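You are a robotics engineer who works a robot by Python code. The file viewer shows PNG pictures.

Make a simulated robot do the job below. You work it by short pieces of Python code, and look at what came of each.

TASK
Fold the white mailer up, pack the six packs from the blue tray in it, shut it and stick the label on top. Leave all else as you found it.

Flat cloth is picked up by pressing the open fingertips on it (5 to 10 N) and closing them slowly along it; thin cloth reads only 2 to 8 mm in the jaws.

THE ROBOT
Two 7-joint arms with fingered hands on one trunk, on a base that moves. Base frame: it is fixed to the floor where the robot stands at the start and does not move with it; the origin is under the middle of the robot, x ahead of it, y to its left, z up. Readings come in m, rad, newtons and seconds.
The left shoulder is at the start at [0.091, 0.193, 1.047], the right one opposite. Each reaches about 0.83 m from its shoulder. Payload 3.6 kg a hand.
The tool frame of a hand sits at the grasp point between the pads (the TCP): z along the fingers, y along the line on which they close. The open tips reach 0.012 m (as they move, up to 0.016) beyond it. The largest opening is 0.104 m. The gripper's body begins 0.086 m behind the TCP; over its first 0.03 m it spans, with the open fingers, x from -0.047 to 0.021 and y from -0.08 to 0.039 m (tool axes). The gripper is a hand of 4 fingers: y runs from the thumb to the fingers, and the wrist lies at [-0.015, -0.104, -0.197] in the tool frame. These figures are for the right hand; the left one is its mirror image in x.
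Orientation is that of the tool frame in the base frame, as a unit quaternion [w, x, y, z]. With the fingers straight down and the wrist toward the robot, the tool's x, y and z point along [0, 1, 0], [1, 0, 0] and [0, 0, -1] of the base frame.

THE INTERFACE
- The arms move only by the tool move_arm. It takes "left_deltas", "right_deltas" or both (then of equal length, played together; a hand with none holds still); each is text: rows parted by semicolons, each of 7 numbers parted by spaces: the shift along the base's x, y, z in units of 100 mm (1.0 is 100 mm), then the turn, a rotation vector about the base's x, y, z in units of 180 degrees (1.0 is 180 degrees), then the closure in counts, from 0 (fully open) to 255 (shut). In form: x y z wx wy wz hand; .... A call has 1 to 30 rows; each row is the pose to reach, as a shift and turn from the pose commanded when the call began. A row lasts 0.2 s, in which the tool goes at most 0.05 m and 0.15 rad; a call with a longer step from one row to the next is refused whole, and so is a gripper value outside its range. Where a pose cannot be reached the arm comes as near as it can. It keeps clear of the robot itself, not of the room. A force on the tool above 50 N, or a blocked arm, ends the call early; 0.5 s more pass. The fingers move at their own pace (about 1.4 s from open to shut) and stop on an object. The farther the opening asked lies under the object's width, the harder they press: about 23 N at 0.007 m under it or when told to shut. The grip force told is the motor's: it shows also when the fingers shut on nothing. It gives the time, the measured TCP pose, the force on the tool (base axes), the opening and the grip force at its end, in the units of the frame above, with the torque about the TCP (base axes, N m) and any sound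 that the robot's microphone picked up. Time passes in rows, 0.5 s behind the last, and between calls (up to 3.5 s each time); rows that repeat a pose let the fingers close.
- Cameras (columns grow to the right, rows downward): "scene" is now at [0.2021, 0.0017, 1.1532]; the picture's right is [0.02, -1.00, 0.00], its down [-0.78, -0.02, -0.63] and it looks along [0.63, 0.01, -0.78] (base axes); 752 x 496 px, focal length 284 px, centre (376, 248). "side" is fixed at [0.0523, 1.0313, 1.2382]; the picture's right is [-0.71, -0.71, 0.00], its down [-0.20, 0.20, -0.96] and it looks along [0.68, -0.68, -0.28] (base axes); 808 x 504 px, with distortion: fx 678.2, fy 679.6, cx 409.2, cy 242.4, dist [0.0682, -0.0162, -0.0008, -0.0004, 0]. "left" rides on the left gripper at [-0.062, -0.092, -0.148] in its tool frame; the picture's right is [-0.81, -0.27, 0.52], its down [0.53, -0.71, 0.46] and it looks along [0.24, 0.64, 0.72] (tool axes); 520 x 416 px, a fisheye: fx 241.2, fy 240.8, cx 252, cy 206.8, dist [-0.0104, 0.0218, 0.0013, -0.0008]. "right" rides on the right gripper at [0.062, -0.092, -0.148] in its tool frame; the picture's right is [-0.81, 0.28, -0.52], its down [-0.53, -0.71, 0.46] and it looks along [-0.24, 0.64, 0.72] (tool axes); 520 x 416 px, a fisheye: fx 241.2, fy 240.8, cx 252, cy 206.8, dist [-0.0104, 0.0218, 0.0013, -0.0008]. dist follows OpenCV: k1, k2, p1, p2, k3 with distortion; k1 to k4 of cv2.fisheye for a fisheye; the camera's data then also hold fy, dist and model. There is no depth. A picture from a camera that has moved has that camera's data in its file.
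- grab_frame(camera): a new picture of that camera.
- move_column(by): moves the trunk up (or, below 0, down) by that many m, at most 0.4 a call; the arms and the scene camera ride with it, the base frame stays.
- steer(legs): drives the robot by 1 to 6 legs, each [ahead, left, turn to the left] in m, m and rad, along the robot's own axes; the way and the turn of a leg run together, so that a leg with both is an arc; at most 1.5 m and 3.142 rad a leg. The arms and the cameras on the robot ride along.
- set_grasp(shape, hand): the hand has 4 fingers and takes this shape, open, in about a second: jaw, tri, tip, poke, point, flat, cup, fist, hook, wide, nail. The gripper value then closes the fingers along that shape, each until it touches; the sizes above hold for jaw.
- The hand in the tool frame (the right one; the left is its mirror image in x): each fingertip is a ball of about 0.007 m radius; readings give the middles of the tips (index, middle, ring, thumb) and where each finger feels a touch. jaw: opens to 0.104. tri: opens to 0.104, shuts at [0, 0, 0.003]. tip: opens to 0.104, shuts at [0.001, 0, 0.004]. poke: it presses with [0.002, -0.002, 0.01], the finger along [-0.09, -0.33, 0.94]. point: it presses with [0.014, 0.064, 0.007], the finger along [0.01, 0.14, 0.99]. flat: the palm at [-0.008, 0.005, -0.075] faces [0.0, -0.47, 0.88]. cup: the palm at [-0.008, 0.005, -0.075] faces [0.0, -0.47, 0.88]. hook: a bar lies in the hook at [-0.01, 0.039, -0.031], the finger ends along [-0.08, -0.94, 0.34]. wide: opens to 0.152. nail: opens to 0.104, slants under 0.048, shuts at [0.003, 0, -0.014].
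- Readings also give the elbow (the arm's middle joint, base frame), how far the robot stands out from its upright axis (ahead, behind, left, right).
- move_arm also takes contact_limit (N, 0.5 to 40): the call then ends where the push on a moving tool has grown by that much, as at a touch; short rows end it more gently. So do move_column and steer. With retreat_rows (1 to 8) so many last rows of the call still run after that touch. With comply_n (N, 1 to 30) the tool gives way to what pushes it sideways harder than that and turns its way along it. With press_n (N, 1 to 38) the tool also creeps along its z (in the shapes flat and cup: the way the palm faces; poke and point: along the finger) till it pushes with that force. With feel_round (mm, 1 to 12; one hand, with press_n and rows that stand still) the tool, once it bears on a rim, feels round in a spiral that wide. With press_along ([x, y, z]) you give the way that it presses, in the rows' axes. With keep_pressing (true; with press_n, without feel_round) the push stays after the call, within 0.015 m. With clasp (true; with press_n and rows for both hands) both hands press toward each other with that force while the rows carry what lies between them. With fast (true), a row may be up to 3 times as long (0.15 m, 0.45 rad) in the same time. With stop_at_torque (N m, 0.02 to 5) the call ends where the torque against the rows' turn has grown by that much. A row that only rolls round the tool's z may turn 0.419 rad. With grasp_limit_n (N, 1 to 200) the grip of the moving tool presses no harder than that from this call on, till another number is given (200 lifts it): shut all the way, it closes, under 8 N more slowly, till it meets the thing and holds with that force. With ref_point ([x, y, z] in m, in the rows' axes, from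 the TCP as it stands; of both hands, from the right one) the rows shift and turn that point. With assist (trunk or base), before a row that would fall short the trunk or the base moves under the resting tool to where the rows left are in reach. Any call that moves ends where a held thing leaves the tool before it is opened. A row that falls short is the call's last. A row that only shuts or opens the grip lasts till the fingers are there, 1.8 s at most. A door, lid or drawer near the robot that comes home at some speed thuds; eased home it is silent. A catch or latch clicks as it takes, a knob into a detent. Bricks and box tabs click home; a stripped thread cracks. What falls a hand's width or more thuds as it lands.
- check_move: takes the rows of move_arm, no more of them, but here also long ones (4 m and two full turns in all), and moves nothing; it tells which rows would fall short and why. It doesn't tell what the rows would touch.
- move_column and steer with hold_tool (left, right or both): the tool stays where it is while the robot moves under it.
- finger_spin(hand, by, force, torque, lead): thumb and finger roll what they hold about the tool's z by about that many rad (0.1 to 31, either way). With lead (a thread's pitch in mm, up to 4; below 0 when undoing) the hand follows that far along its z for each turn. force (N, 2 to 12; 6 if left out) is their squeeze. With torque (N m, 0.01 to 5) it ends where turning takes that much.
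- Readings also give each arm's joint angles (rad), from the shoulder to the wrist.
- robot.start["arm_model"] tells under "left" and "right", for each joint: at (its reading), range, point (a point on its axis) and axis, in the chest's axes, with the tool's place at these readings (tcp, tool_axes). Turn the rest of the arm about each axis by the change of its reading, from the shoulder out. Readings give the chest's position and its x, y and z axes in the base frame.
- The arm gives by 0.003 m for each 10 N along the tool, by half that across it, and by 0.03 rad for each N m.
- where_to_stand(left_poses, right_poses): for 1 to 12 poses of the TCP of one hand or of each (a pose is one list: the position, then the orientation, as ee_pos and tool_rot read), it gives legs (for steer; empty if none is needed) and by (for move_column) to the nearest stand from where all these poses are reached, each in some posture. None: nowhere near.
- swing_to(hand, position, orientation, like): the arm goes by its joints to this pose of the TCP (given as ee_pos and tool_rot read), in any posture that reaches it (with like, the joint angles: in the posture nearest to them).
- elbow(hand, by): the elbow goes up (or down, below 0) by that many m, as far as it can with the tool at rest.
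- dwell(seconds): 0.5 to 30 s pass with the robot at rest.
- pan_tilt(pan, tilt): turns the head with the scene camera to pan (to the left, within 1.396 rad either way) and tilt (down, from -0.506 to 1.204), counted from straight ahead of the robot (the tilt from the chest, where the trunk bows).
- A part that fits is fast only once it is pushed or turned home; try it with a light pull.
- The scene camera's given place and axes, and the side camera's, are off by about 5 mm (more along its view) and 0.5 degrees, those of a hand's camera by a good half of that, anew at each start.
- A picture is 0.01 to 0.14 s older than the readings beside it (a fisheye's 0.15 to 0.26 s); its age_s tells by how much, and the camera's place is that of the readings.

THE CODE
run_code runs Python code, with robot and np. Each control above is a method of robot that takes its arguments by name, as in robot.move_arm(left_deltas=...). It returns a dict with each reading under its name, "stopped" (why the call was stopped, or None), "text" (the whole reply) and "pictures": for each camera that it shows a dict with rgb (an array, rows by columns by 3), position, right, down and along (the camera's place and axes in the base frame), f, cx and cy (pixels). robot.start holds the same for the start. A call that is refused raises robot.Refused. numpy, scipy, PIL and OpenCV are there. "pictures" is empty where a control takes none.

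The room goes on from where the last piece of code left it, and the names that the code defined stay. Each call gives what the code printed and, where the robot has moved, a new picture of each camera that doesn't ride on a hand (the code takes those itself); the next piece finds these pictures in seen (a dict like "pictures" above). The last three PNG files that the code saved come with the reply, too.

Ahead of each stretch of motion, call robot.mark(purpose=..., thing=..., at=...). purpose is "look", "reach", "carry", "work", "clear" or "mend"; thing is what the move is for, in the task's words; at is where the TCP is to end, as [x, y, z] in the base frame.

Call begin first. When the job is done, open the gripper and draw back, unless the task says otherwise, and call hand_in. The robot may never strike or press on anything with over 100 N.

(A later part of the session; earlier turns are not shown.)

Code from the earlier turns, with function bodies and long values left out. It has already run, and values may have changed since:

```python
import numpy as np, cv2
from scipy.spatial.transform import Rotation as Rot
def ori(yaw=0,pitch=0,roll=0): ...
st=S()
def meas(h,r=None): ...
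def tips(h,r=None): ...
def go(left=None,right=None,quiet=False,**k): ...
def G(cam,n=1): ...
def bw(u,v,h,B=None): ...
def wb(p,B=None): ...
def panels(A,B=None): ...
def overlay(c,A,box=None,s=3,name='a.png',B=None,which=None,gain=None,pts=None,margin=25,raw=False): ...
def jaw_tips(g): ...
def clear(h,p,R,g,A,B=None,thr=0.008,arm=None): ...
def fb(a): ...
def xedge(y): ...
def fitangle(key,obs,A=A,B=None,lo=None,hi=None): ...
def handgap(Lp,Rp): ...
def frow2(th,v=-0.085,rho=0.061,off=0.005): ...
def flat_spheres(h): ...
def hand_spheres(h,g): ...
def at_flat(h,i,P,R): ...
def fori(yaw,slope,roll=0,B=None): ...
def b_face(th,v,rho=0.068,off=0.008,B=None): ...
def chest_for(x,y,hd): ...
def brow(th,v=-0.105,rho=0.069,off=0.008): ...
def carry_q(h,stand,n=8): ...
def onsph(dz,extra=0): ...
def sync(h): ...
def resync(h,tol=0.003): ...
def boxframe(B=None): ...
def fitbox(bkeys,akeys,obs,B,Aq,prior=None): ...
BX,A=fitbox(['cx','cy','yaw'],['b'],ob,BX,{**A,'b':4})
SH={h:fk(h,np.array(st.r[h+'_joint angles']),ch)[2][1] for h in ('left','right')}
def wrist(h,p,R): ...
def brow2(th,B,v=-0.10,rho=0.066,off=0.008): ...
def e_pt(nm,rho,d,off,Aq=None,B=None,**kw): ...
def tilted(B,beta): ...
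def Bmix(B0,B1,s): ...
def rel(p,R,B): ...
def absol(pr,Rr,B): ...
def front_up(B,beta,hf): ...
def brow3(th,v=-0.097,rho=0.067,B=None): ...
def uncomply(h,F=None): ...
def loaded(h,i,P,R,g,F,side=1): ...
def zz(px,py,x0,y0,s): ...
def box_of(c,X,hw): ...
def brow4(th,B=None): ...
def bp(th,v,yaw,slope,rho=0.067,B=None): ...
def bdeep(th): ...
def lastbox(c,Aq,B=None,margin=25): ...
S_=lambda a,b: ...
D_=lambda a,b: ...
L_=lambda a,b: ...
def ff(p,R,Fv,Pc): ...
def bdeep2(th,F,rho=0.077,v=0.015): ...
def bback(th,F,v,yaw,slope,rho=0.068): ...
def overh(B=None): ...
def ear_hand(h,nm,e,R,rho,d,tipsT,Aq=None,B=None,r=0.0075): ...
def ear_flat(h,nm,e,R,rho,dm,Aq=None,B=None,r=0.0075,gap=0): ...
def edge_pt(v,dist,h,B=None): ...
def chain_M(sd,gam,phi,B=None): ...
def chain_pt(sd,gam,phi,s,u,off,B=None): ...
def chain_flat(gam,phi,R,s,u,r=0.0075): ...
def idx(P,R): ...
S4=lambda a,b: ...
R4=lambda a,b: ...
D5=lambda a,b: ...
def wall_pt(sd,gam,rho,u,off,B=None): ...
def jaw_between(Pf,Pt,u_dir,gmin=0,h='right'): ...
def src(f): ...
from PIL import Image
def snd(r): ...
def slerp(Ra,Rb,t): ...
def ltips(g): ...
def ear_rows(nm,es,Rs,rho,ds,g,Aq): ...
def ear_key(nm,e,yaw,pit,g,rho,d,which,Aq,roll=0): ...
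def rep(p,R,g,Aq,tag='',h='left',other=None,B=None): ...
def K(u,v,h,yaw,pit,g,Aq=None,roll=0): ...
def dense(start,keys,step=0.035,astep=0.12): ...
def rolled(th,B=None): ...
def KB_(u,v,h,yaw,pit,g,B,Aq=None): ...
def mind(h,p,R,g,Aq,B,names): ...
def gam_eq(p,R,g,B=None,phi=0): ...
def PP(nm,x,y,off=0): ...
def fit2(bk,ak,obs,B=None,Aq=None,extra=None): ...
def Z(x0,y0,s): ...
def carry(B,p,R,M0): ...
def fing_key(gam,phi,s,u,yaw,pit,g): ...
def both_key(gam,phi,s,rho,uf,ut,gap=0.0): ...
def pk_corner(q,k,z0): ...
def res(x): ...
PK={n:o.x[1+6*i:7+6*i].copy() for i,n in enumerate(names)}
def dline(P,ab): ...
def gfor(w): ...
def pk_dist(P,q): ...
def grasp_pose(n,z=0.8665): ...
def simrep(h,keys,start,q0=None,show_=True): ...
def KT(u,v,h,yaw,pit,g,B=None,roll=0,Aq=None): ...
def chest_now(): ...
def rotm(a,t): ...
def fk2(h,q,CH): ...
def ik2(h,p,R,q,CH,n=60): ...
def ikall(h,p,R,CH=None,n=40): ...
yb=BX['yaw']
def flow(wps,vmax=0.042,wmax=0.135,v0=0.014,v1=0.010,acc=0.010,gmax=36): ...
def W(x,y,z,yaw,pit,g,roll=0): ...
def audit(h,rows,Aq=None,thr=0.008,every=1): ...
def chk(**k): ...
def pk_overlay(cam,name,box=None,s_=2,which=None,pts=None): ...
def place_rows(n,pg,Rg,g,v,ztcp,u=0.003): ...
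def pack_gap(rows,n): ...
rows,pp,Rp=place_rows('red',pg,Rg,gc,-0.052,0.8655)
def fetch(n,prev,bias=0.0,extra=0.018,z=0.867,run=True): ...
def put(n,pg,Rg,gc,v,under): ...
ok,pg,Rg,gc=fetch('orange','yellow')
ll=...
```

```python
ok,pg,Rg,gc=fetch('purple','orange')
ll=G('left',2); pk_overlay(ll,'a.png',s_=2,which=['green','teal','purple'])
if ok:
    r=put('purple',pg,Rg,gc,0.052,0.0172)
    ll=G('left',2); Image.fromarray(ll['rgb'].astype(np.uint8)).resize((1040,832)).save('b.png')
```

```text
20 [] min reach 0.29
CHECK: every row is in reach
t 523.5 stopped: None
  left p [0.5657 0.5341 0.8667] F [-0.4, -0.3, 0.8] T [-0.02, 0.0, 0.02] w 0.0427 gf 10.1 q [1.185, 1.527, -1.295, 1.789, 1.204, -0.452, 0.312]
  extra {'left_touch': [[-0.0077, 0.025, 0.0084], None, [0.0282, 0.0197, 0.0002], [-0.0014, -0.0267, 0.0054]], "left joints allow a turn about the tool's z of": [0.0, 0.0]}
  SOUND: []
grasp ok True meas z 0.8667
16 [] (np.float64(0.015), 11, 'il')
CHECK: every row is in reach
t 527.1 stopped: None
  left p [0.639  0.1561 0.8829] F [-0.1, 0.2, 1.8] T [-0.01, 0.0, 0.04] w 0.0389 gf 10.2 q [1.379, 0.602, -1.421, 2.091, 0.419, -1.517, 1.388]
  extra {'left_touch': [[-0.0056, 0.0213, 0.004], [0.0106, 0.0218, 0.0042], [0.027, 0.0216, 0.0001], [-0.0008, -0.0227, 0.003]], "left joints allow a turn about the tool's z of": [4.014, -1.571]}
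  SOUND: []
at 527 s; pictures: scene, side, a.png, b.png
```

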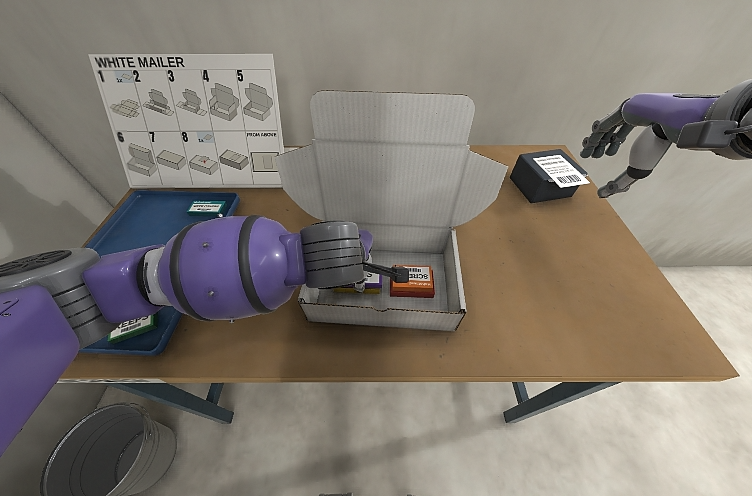

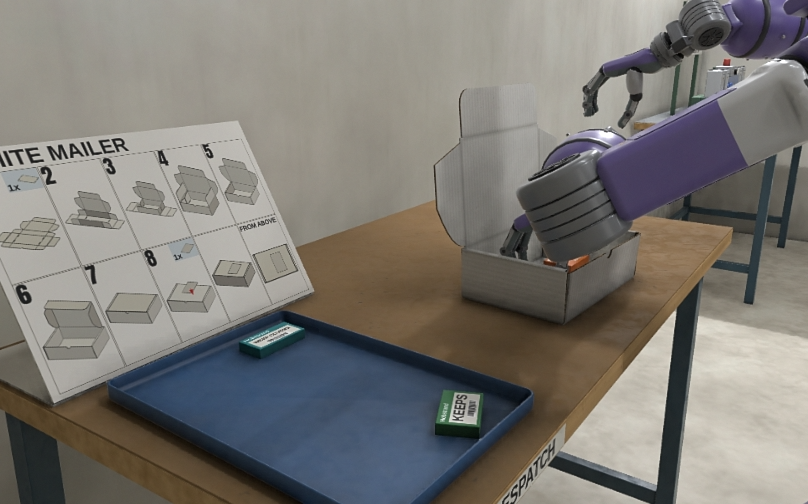

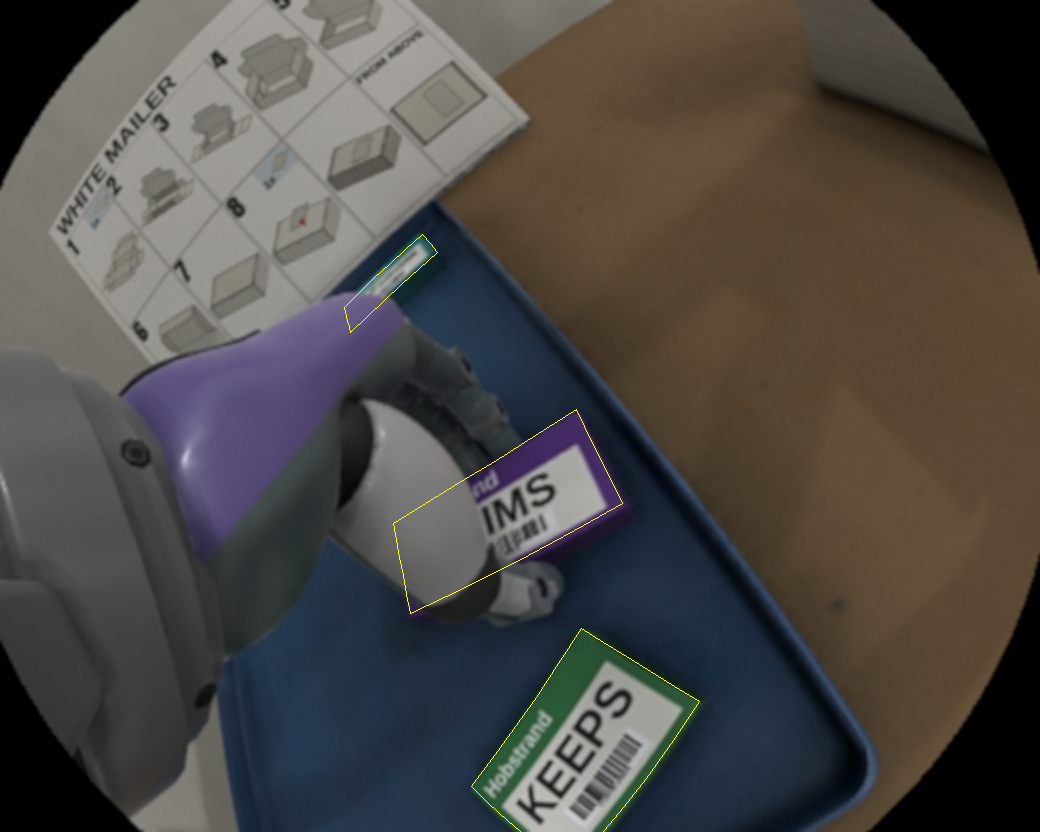

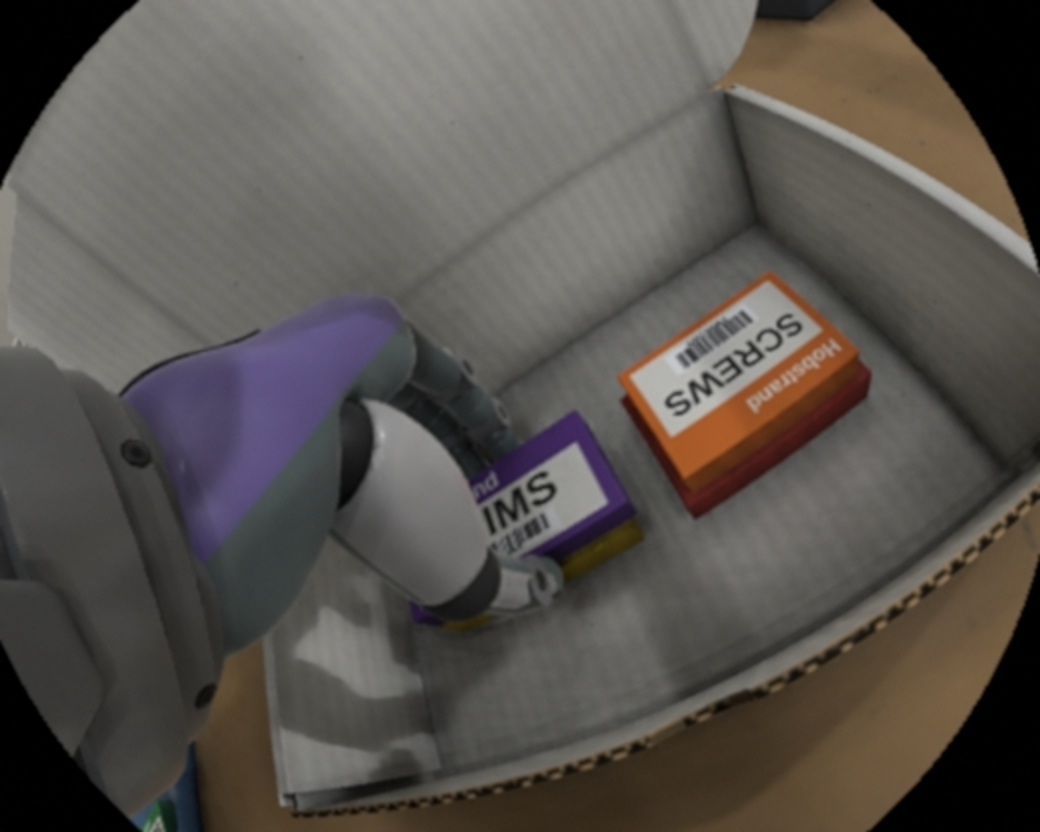

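```python
ok,pg,Rg,gc=fetch('green','purple',bias=0.001,z=0.8665)
ll=G('left',2); pk_overlay(ll,'a.png',s_=2,which=['green','teal'])
if ok:
    r=put('green',pg,Rg,gc,-0.052,0.0323)
    ll=G('left',2); Image.fromarray(ll['rgb'].astype(np.uint8)).resize((1040,832)).save('b.png')
```

```text
19 [] min reach 0.29
CHECK: every row is in reach
t 532.6 stopped: None
  left p [0.4779 0.5335 0.8666] F [-0.1, 0.3, 6.7] T [-0.08, 0.05, -0.02] w 0.0404 gf 5.4 q [1.236, 1.709, -1.534, 2.152, 0.407, -0.766, 1.574]
  extra {'left_touch': [[-0.0075, 0.0244, 0.0087], [0.0111, 0.0209, 0.0041], None, [-0.002, -0.0315, 0.0096]], "left joints allow a turn about the tool's z of": [0.524, -2.094]}
  SOUND: []
grasp ok False meas z 0.8666
at 533 s; pictures: scene, side, a.png
```

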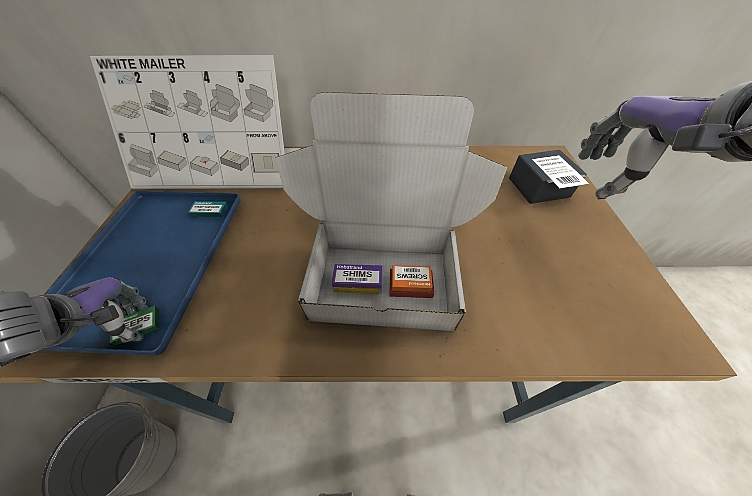

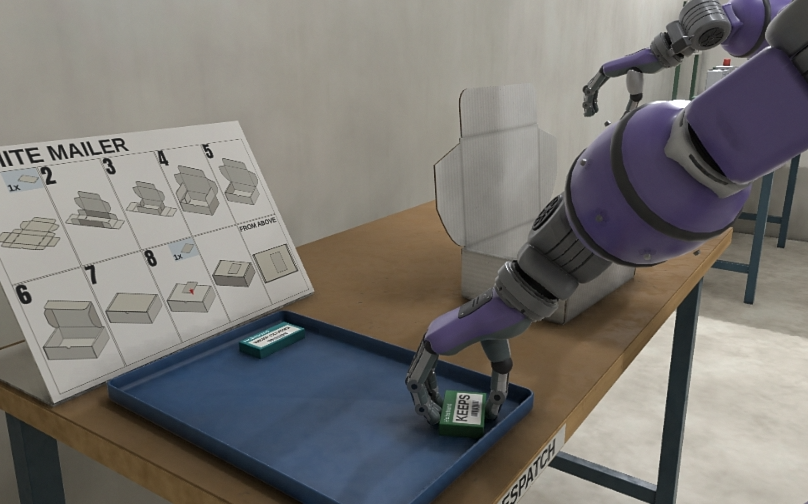

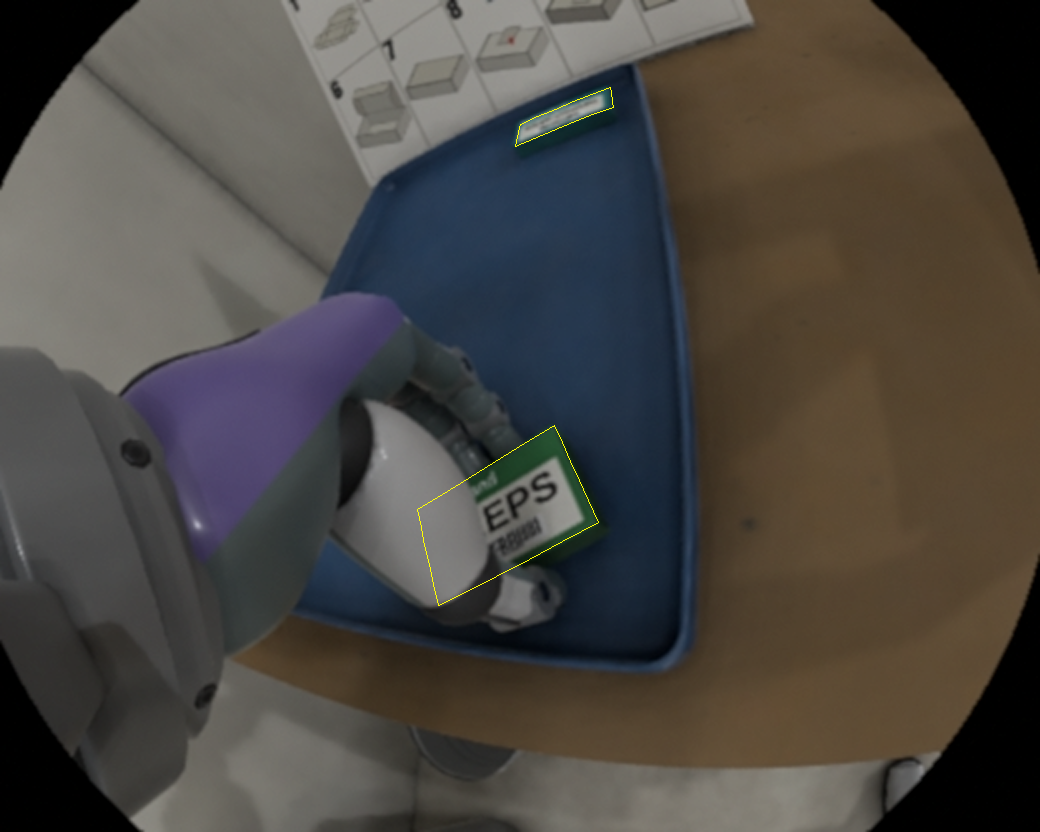

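```python
pg=pg+[0,0,0.0025]
r=go(left=[(pg,Rg,gc),(pg,Rg,gc)]); snd(r)
ok=abs(r['left_width']-0.040)<0.004 and r['left_gripper_force']>7; print(ok,r['left_fingertips'])
if ok:
    r=put('green',pg,Rg,gc,-0.052,0.0323)
ll=G('left',2); Image.fromarray(ll['rgb'].astype(np.uint8)).resize((1040,832)).save('b.png')
```

```text
t 533.2 stopped: None
  left p [0.4785 0.5328 0.8682] F [-0.7, -0.1, -0.3] T [-0.01, 0.0, -0.02] w 0.0404 gf 10.2 q [1.236, 1.71, -1.532, 2.155, 0.407, -0.768, 1.574]
  extra {'left_touch': [[-0.007, 0.0216, 0.004], [0.0104, 0.0203, 0.0036], [0.0272, 0.0194, 0.0003], [-0.0013, -0.0245, 0.0023]], "left joints allow a turn about the tool's z of": [0.524, -2.094]}
  SOUND: []
True [[-0.0057, 0.0257, 0.0036], [0.0117, 0.0249, 0.0037], [0.0277, 0.0236, 0.0003], [-0.001, -0.0306, 0.0027]]
19 [] (np.float64(0.03), 11, 'tl')
CHECK: every row is in reach
t 537.5 stopped: None
  left p [0.6521 0.0533 0.8993] F [-0.1, -1.2, 0.8] T [0.02, -0.01, -0.01] w 0.0391 gf 9.6 q [1.431, 0.264, -1.447, 1.911, 0.422, -1.667, 1.461]
  extra {'left_touch': [[-0.0072, 0.02, 0.0042], [0.0117, 0.0205, 0.0044], [0.0282, 0.0187, -0.0004], [-0.0005, -0.0251, 0.0024]], "left joints allow a turn about the tool's z of": [4.014, -1.745]}
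  SOUND: []
at 537 s; pictures: scene, side, b.png
```

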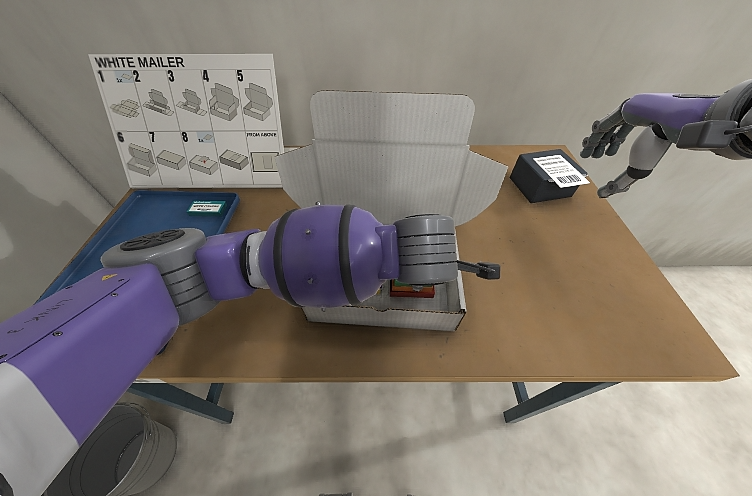

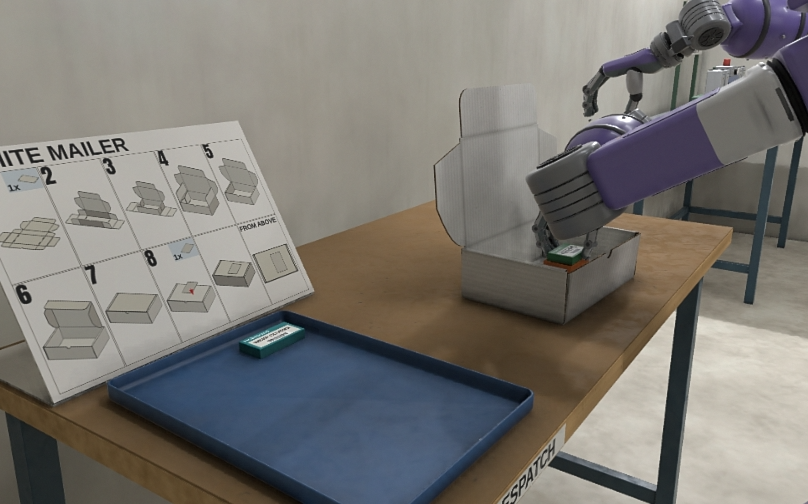

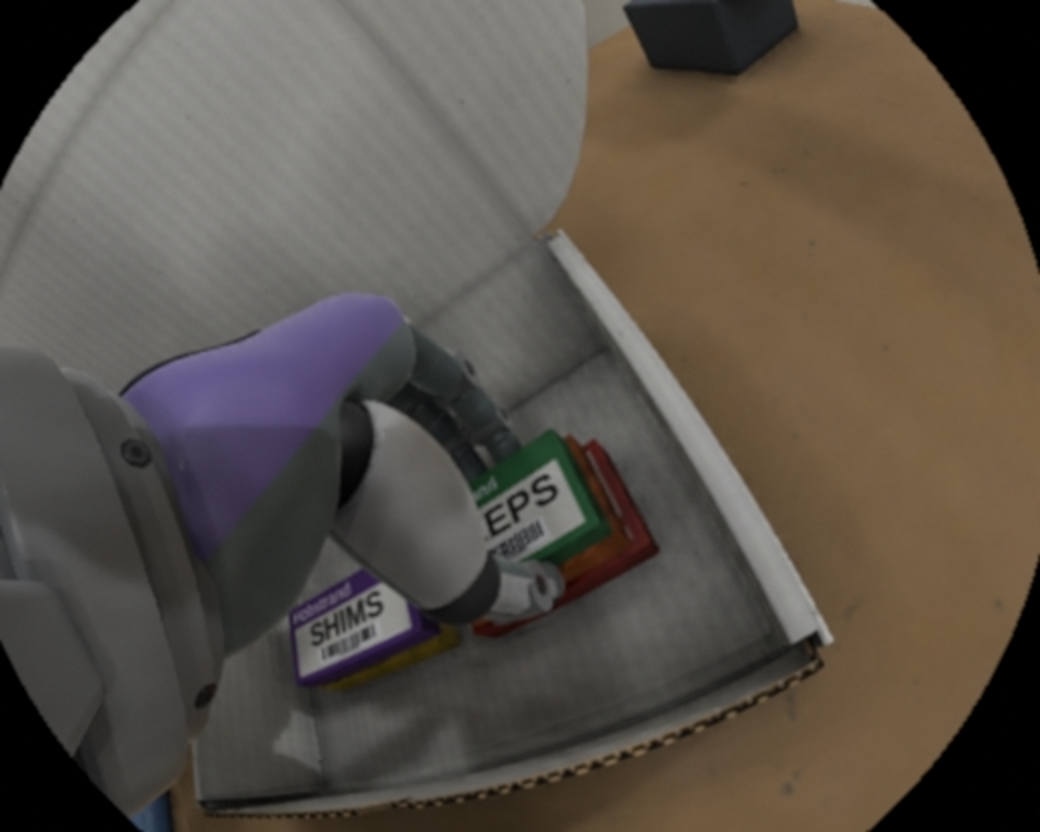

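```python
ok,pg,Rg,gc=fetch('teal','green',bias=-0.0015,extra=0.014,z=0.8682)
ll=G('left',4); LB=ll; pk_overlay(ll,'a.png',s_=2,which=['teal'])
if ok:
    r=put('teal',pg,Rg,gc,0.052,0.0303)
    ll=G('left',2); Image.fromarray(ll['rgb'].astype(np.uint8)).resize((1040,832)).save('b.png')
```

```text
22 [] min reach 0.29
CHECK: every row is in reach
t 544.4 stopped: None
  left p [0.77   0.5647 0.8666] F [0.8, 0.2, 0.9] T [0.03, 0.02, -0.02] w 0.0356 gf 10.2 q [1.47, 0.834, -1.141, 0.859, 1.304, -0.747, -0.023]
  extra {'left_touch': [[-0.0066, 0.0204, 0.0038], [0.011, 0.0189, 0.0036], [0.0273, 0.0184, 0.0], [-0.0004, -0.0211, 0.0025]], "left joints allow a turn about the tool's z of": [0.349, -1.396]}
  SOUND: []
grasp ok True meas z 0.8666
18 [] (np.float64(0.025), 13, 'tl')
CHECK: every row is in reach
t 548.5 stopped: None
  left p [0.6393 0.1574 0.8973] F [0.1, 0.8, 2.1] T [0.01, -0.01, 0.01] w 0.0348 gf 10.2 q [1.401, 0.604, -1.403, 2.112, 0.45, -1.546, 1.381]
  extra {'left_touch': [[-0.0062, 0.0202, 0.0035], [0.0106, 0.0194, 0.0042], [0.0275, 0.0183, 0.0], [0.0012, -0.0196, 0.0034]], "left joints allow a turn about the tool's z of": [4.189, -1.571]}
  SOUND: []
at 548 s; pictures: scene, side, a.png, b.png
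```

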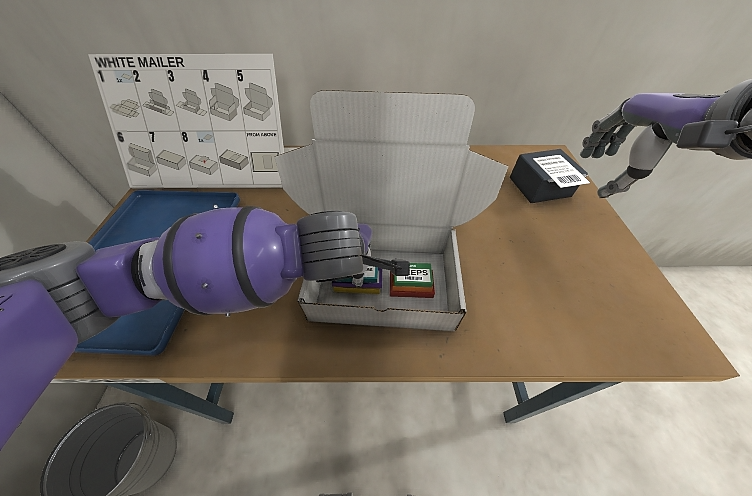

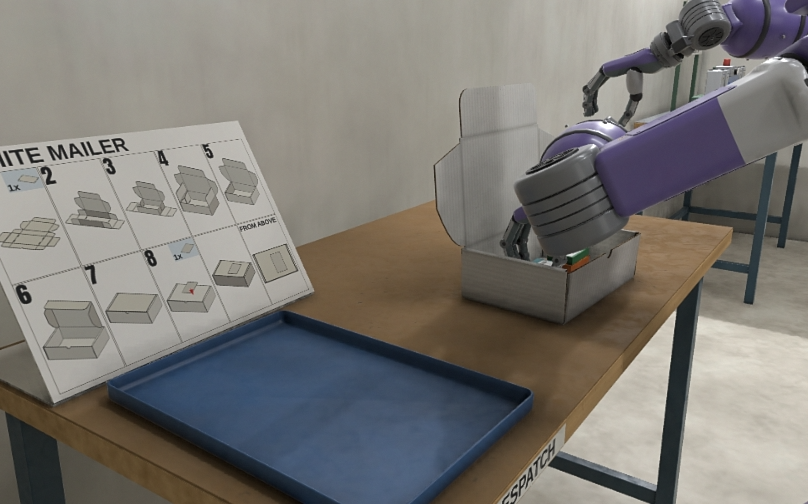

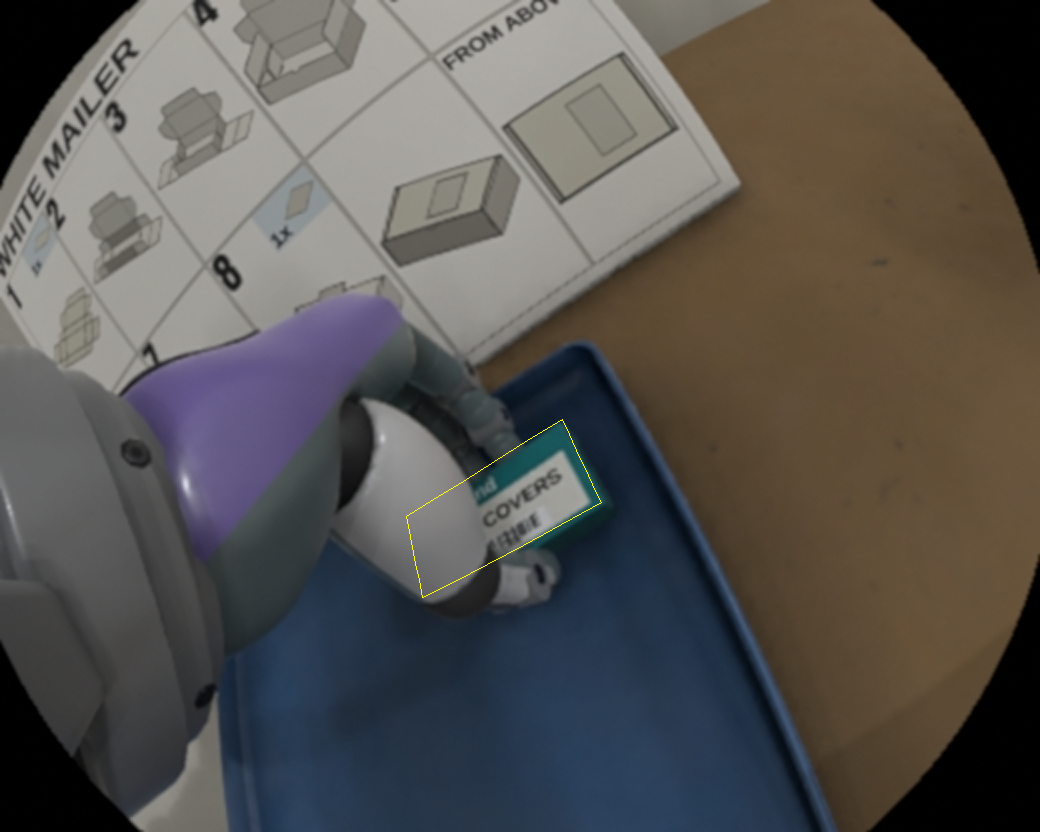

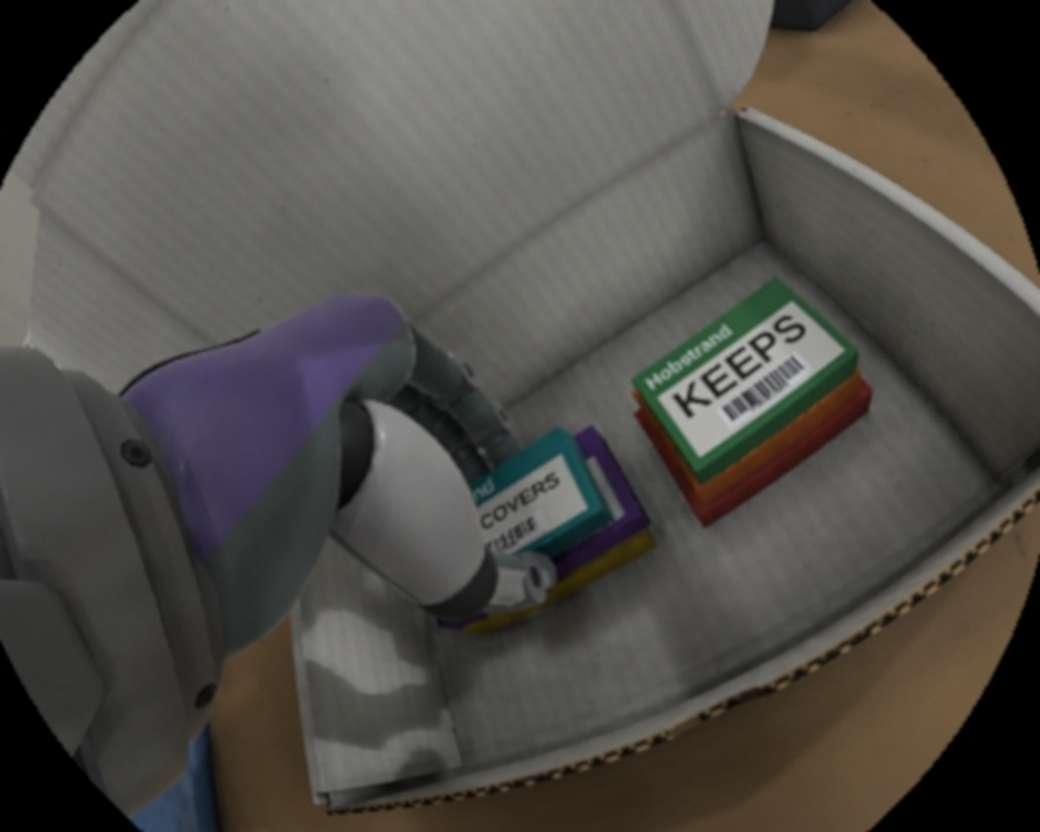

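```python
c=G('scene',3)
bx=lastbox(c,A,BX); overlay(c,A,name='a.png',s=3)
def tuck_key(lid,q,lag,t=0.05,v=-0.03,g=255,roll=0):
    Aq={**A,'lid':lid,'tuck':q}; P=(panels(Aq,BX)['tuck'][0]@[t,v,0,1])[:3]
    R=ori(yb,A['b']+lid+q-90-lag,roll); return P-R[:,2]*0.0035,R,g,Aq
def flap_key(h,e,a,d,yaw,pit,g,Aq,roll=0):
    nm='dl' if h=='left' else 'dr'; sy=1 if h=='left' else -1; Aq={**Aq,nm:e}; M=panels(Aq,BX)[nm][0]; n=M[:3,2]
    R=ori(yb+yaw,pit,roll); T=(ltips(g) if h=='left' else np.array(jaw_tips(g)))@R.T; i=int(np.argmax(T@n))
    P=(M@[a,sy*d,-0.009,1])[:3]; return P-T[0]-n*((T[i]-T[0])@n),R,g,Aq
TK=[tuck_key(A['lid'],0,-8),tuck_key(5,10,2),tuck_key(8,28,8),tuck_key(10,50,11),tuck_key(11,72,13),tuck_key(12,92,15)]
for k in TK: rep(*k,h='right',tag='tuck %d'%k[3]['tuck'])
p0=TK[0][0]; R0=TK[0][1]; V=boxframe(BX)[:3,1]; U=boxframe(BX)[:3,0]
RA=flow([(*st.cmd['right'],128),(p0-V*0.16+[0,0,0.003],R0,128),(p0-V*0.06+[0,0,0.003],R0,140),(p0,R0,185)])
audit('right',RA,every=2)
RB=[k[:3] for k in dense(TK[0],TK[1:],step=0.02,astep=0.11)]
print(len(RA),len(RB)); chk(right=RA+RB)
```

```text
tuck 0 [ 0.107 -0.03   0.299] 255 | index/tuck:-3 middle/tuck:-3 ring/tuck:-2 thumb/tuck:-1 |  reach 0.42
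tuck 10 [ 0.081 -0.03   0.299] 255 | index/tuck:-2 middle/tuck:-2 ring/tuck:-0 thumb/tuck:-1 |  reach 0.39
tuck 28 [ 0.054 -0.03   0.292] 255 | index/tuck:-2 middle/tuck:-2 ring/tuck:-0 thumb/tuck:-1 |  reach 0.32
tuck 50 [ 0.032 -0.03   0.276] 255 | index/tuck:-2 middle/tuck:-2 ring/tuck:0 thumb/tuck:-2 |  reach 0.26
tuck 72 [ 0.021 -0.03   0.256] 255 | index/tuck:-2 middle/tuck:-2 ring/tuck:0 thumb/tuck:-2 |  reach 0.28
tuck 92 [ 0.017 -0.03   0.237] 255 | index/tuck:-2 middle/tuck:-2 ring/tuck:0 thumb/tuck:-3 |  reach 0.34
0 [ 0.739 -0.158  1.111] 128  reach 0.32
2 [ 0.765 -0.107  1.144] 128  reach 0.37
4 [ 0.769 -0.027  1.154] 130  reach 0.40
6 [0.759 0.039 1.154] 141  reach 0.41
8 [0.754 0.082 1.152] 172  reach 0.42
10 17
CHECK: right hand would fall short: row 23, 24, 25, 26, 27 (row 23: joint 3, 6 at its end (1 is at the shoulder); short by 0.005 m and 0.07 rad; another posture of the arm reaches the last pose; with assist the robot looks for a place from which the rows are in reach)
at 548 s; pictures: scene, side, a.png
```

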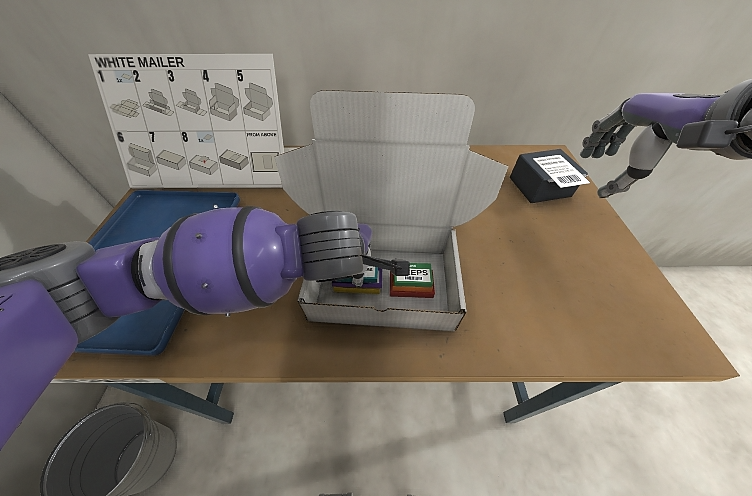

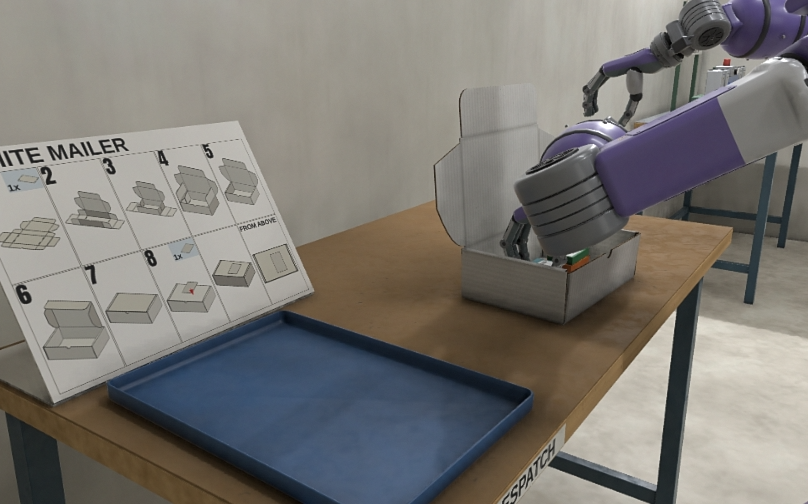

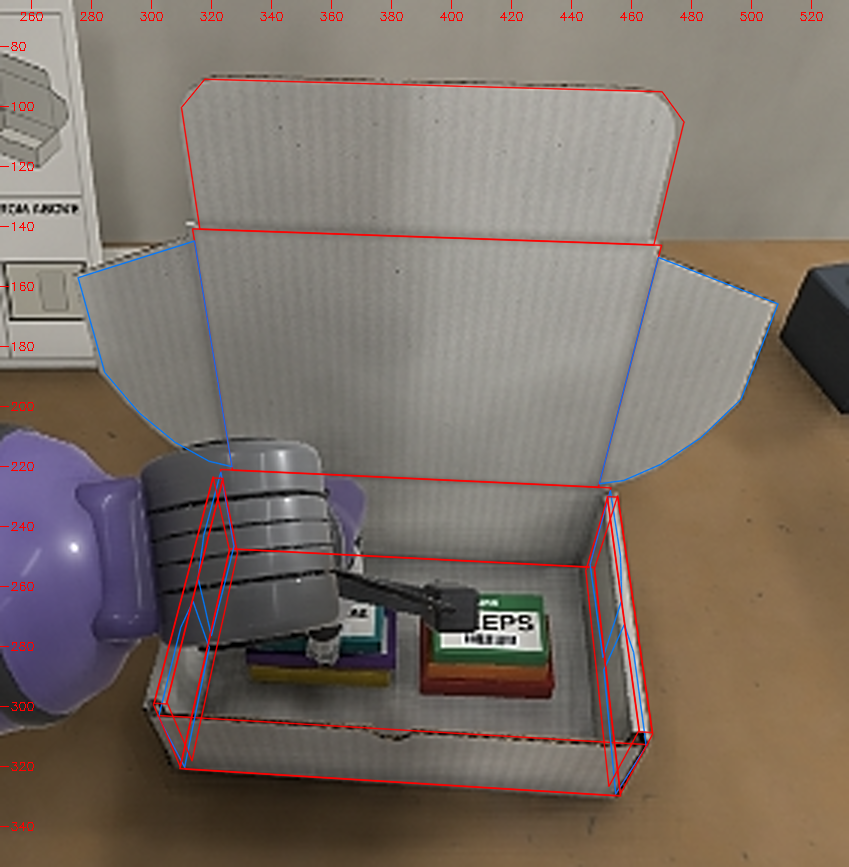

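```python
def tuck_key(lid,q,lag,t=0.053,v=-0.08,g=255,roll=60):
    Aq={**A,'lid':lid,'tuck':q}; P=(panels(Aq,BX)['tuck'][0]@[t,v,0,1])[:3]
    R=ori(yb,A['b']+lid+q-90-lag,0)@Rot.from_euler('y',roll,degrees=True).as_matrix(); return P-R[:,2]*0.0035,R,g,Aq
print(tuck_key(0,0,0)[1].round(2))
for roll,v in [(60,-0.08),(75,-0.09),(45,-0.07)]:
    TK=[tuck_key(*a,v=v,roll=roll) for a in [(A['lid'],0,0),(5,10,0),(8,28,1),(10,50,2),(11,72,3),(12,94,4)]]
    print('== roll',roll)
    for k in TK: print(k[3]['tuck'],wb(k[0]).round(3),' '.join(w for w in clear('right',*k,thr=0.015).split() if '/tuck' not in w),round(np.linalg.norm(wrist('right',k[0],k[1])-SH['right']),2))
    p0,R0=TK[0][:2]
    RA=flow([(*st.cmd['right'],128),(p0-R0[:,2]*0.06,R0,150),(p0,R0,185)])
    RB=[k[:3] for k in dense(TK[0],TK[1:],step=0.02,astep=0.12)]
    print(len(RA),len(RB)); chk(right=(RA+RB)[-30:] if len(RA+RB)<=30 else RA[1::2]+RB)
```

```text
[[ 0.    0.99 -0.14]
 [ 0.5   0.12  0.85]
 [ 0.86 -0.08 -0.5 ]]
== roll 60
0 [ 0.108 -0.083  0.3  ]  0.4
10 [ 0.08  -0.083  0.3  ]  0.35
28 [ 0.053 -0.083  0.293]  0.32
50 [ 0.031 -0.083  0.276]  0.32
72 [ 0.019 -0.083  0.256]  0.36
94 [ 0.016 -0.083  0.234]  0.42
12 18
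CHECK: every row is in reach
== roll 75
0 [ 0.108 -0.093  0.3  ]  0.4
10 [ 0.08  -0.093  0.299]  0.37
28 [ 0.053 -0.093  0.292]  0.36
50 [ 0.031 -0.093  0.276]  0.37
72 [ 0.02  -0.093  0.256]  0.41
94 [ 0.017 -0.093  0.234]  0.46
14 18
CHECK: right hand would fall short: row 15, 16, 17, 18, 19, 20, 21, 22, 23, 24, 25 (row 15: joint 7 at its end (1 is at the shoulder); short by 0.007 m and 0.105 rad; another posture of the arm reaches the last pose; with assist the robot looks for a place from which the rows are in reach)
== roll 45
0 [ 0.108 -0.072  0.301]  0.4
10 [ 0.08  -0.072  0.301]  0.34
28 [ 0.053 -0.072  0.293]  0.28
50 [ 0.03  -0.072  0.277]  0.27
72 [ 0.018 -0.072  0.256]  0.31
94 [ 0.015 -0.072  0.234]  0.39
11 18
CHECK: every row is in reach
at 548 s; pictures: scene, side
```

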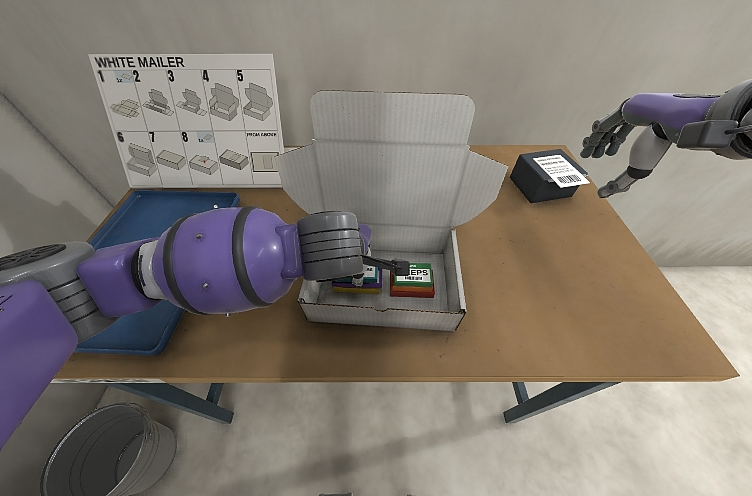

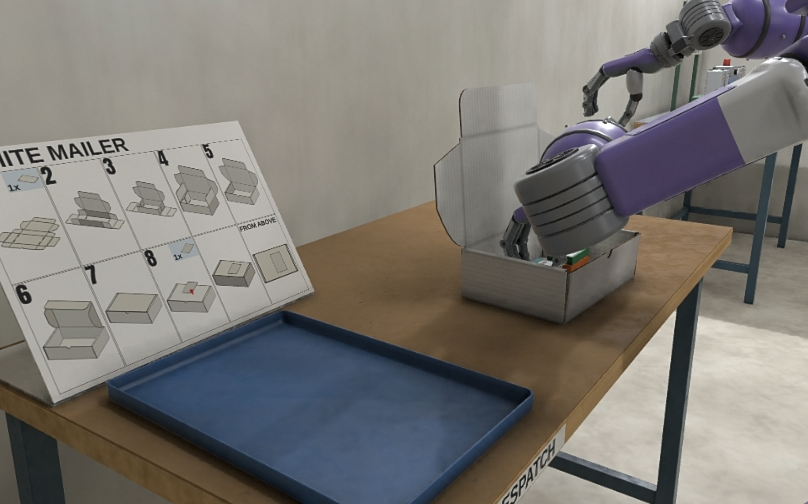

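```python
TK=[tuck_key(*a,v=-0.075,roll=55) for a in [(A['lid'],0,-2),(5,10,-4),(8,28,-5),(10,50,-5),(11,72,-5),(11,94,-5)]]
for k in TK: print(k[3]['tuck'],wb(k[0]).round(3),' '.join(w for w in clear('right',*k,thr=0.015).split() if '/tuck' not in w),round(np.linalg.norm(wrist('right',k[0],k[1])-SH['right']),2))
p0,R0=TK[0][:2]
RA=flow([(*st.cmd['right'],128),(p0-R0[:,2]*0.06,R0,140),(p0,R0,175)])
RB=[k[:3] for k in dense(TK[0],TK[1:],step=0.022,astep=0.135)]
audit('right',RA,every=3,thr=0.012); print(len(RA),len(RB)); chk(right=RA+RB)
At=TK[-1][3]
FL=[flap_key('left',e,a,d,yaw,pit,240,At) for e,a,d,yaw,pit in [(0,0.07,0.046,-72,35),(25,0.07,0.046,-72,35),(50,0.068,0.047,-72,34),(72,0.064,0.047,-76,31),(92,0.058,0.046,-82,27)]]
for k in FL: rep(*k,tag='dl %d'%k[3]['dl'],other=TK[-1][:3])
pl,Rl=st.cmd['left']; go_=gfor(PK['teal'][3]+0.014)
F0=flap_key('left',-10,0.07,0.046,-72,35,240,A); print(wb(F0[0]).round(3))
LA=[(pl,Rl,go_)]+flow([(pl,Rl,go_),(pl+[0,0,0.025],Rl,go_),K(0.0,0.095,0.112,-10,4,170)[:3],K(0.02,0.2,0.135,-42,20,220)[:3],K(0.085,0.255,0.145,-66,32,240)[:3],K(0.122,0.235,0.146,-72,35,240)[:3],F0[:3]],v1=0.008)
audit('left',LA,every=2,thr=0.014); print(len(LA)); chk(left=LA+[k[:3] for k in FL])
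```

```text
0 [ 0.108 -0.078  0.301]  0.4
10 [ 0.08  -0.078  0.3  ]  0.34
28 [ 0.053 -0.078  0.293]  0.3
50 [ 0.03  -0.078  0.276]  0.31
72 [ 0.019 -0.078  0.256]  0.36
94 [ 0.019 -0.078  0.235]  0.43
0 [ 0.735 -0.159  1.114] 128  reach 0.32
3 [ 0.75  -0.116  1.155] 129  reach 0.38
6 [ 0.763 -0.055  1.182] 133  reach 0.41
9 [0.763 0.026 1.174] 156  reach 0.40
12 16
CHECK: every row is in reach
dl 0 [0.097 0.179 0.146] 240 | index/dl:-1 thumb/dl:1 | 0.251 reach 0.51
dl 25 [0.075 0.179 0.143] 240 | index/dl:1 | 0.247 reach 0.49
dl 50 [0.057 0.17  0.139] 240 | index/dl:1 | 0.237 reach 0.47
dl 72 [0.046 0.156 0.135] 240 | index/dl:0 | 0.223 reach 0.46
dl 92 [0.044 0.14  0.129] 240 | index/dl:0 middle/dl:2 ring/dl:5 | 0.206 reach 0.47
[0.119 0.177 0.144]
0 [0.639 0.158 0.897] 126  reach 0.35
2 [0.637 0.169 0.941] 137  reach 0.33
4 [0.631 0.227 0.971] 183  reach 0.30
6 [0.633 0.273 0.981] 205  reach 0.31
8 [0.638 0.315 0.988] 221  reach 0.36
10 [0.664 0.357 0.994] 235  reach 0.44
12 [0.717 0.37  0.998] 240  reach 0.54
14 [0.738 0.329 0.997] 240 index/dl:12 reach 0.54
15 [0.738 0.312 0.996] 240 index/dl:1 thumb/dl:14 palm/dl:12 reach 0.53
16 [0.738 0.301 0.996] 240 index/dl:-5 middle/dl:12 thumb/dl:7 palm/dl:3 reach 0.53
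17
CHECK: every row is in reach
at 548 s; pictures: scene, side
```

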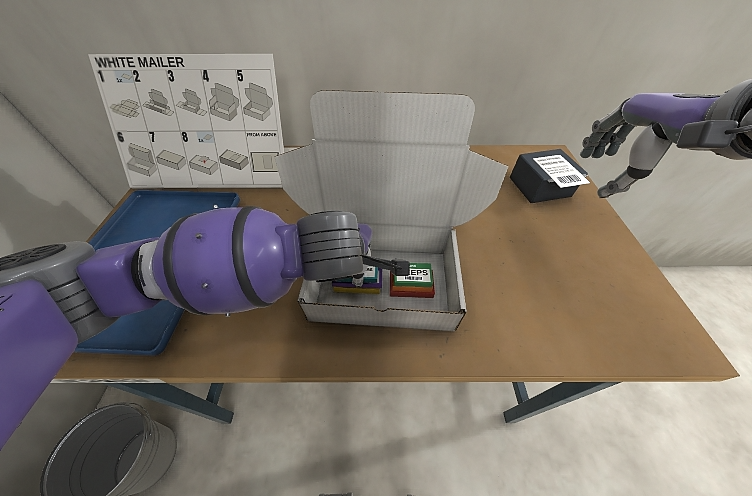

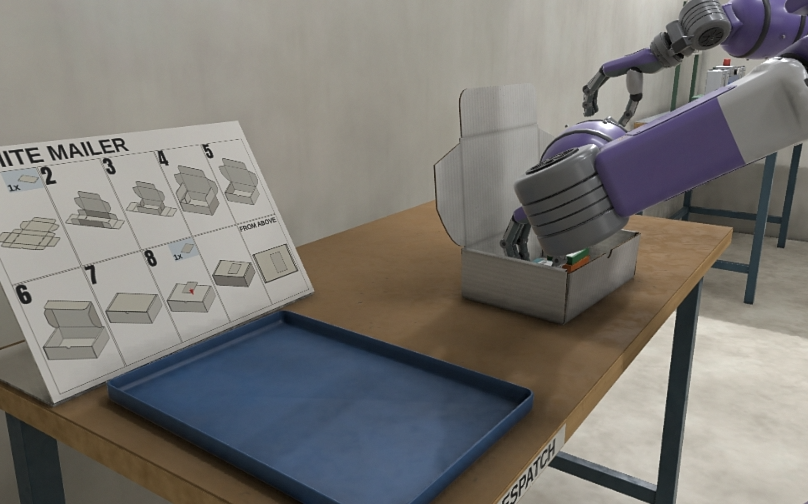

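```python
LA=[(pl,Rl,go_)]+flow([(pl,Rl,go_),(pl+[0,0,0.025],Rl,go_),K(0.0,0.095,0.112,-10,4,170)[:3],K(0.02,0.19,0.135,-42,20,220)[:3],K(0.07,0.235,0.145,-64,31,240)[:3],K(0.112,0.228,0.146,-72,35,240)[:3]],v1=0.008)
audit('left',LA,every=20,thr=0.014)
RA2=RA+[(p0,R0,210),(p0,R0,245),(p0,R0,255)]
n=max(len(LA),len(RA2)); LA2=LA+[LA[-1]]*(n-len(LA)); RA2=[(*st.cmd['right'],128)]*(n-len(RA2))+RA2
print(n,min(handgap(a,b)[0] for a,b in zip(LA2,RA2)))
if chk(left=LA2,right=RA2):
    robot.mark(purpose='reach', thing='tuck and left dust flap of the lid', at=[float(x) for x in p0])
    r=go(left=LA2,right=RA2,grasp_limit_n=20); snd(r)
c=G('scene',3); s=G('side',3); overlay(c,A,name='a.png',s=3); overlay(s,A,name='b.png',s=3)
```

```text
0 [0.639 0.158 0.897] 126  reach 0.35
15 0.245
CHECK: every row is in reach
t 552.0 stopped: None
  left p [0.7265 0.349  0.9966] F [0.8, -0.5, 0.4] T [-0.02, 0.01, 0.01] w 0.0325 gf 19.8 q [1.424, 0.908, -1.059, 1.098, 2.522, -1.176, -1.531]
  right p [0.7597 0.0486 1.153 ] F [0.3, 0.0, -0.6] T [0.02, 0.01, 0.0] w 0.0076 gf 0.0 q [2.384, 1.002, -2.009, 1.895, -1.447, 0.358, -1.866]
  extra {'left_touch': [[-0.0065, 0.0199, 0.004], [0.011, 0.0179, 0.0031], [0.0269, 0.0171, 0.0005], [-0.0001, -0.0209, 0.0029]], "left joints allow a turn about the tool's z of": [0.873, -0.873], "right joints allow a turn about the tool's z of": [2.618, -0.175]}
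  SOUND: []
at 552 s; pictures: scene, side, a.png, b.png
```

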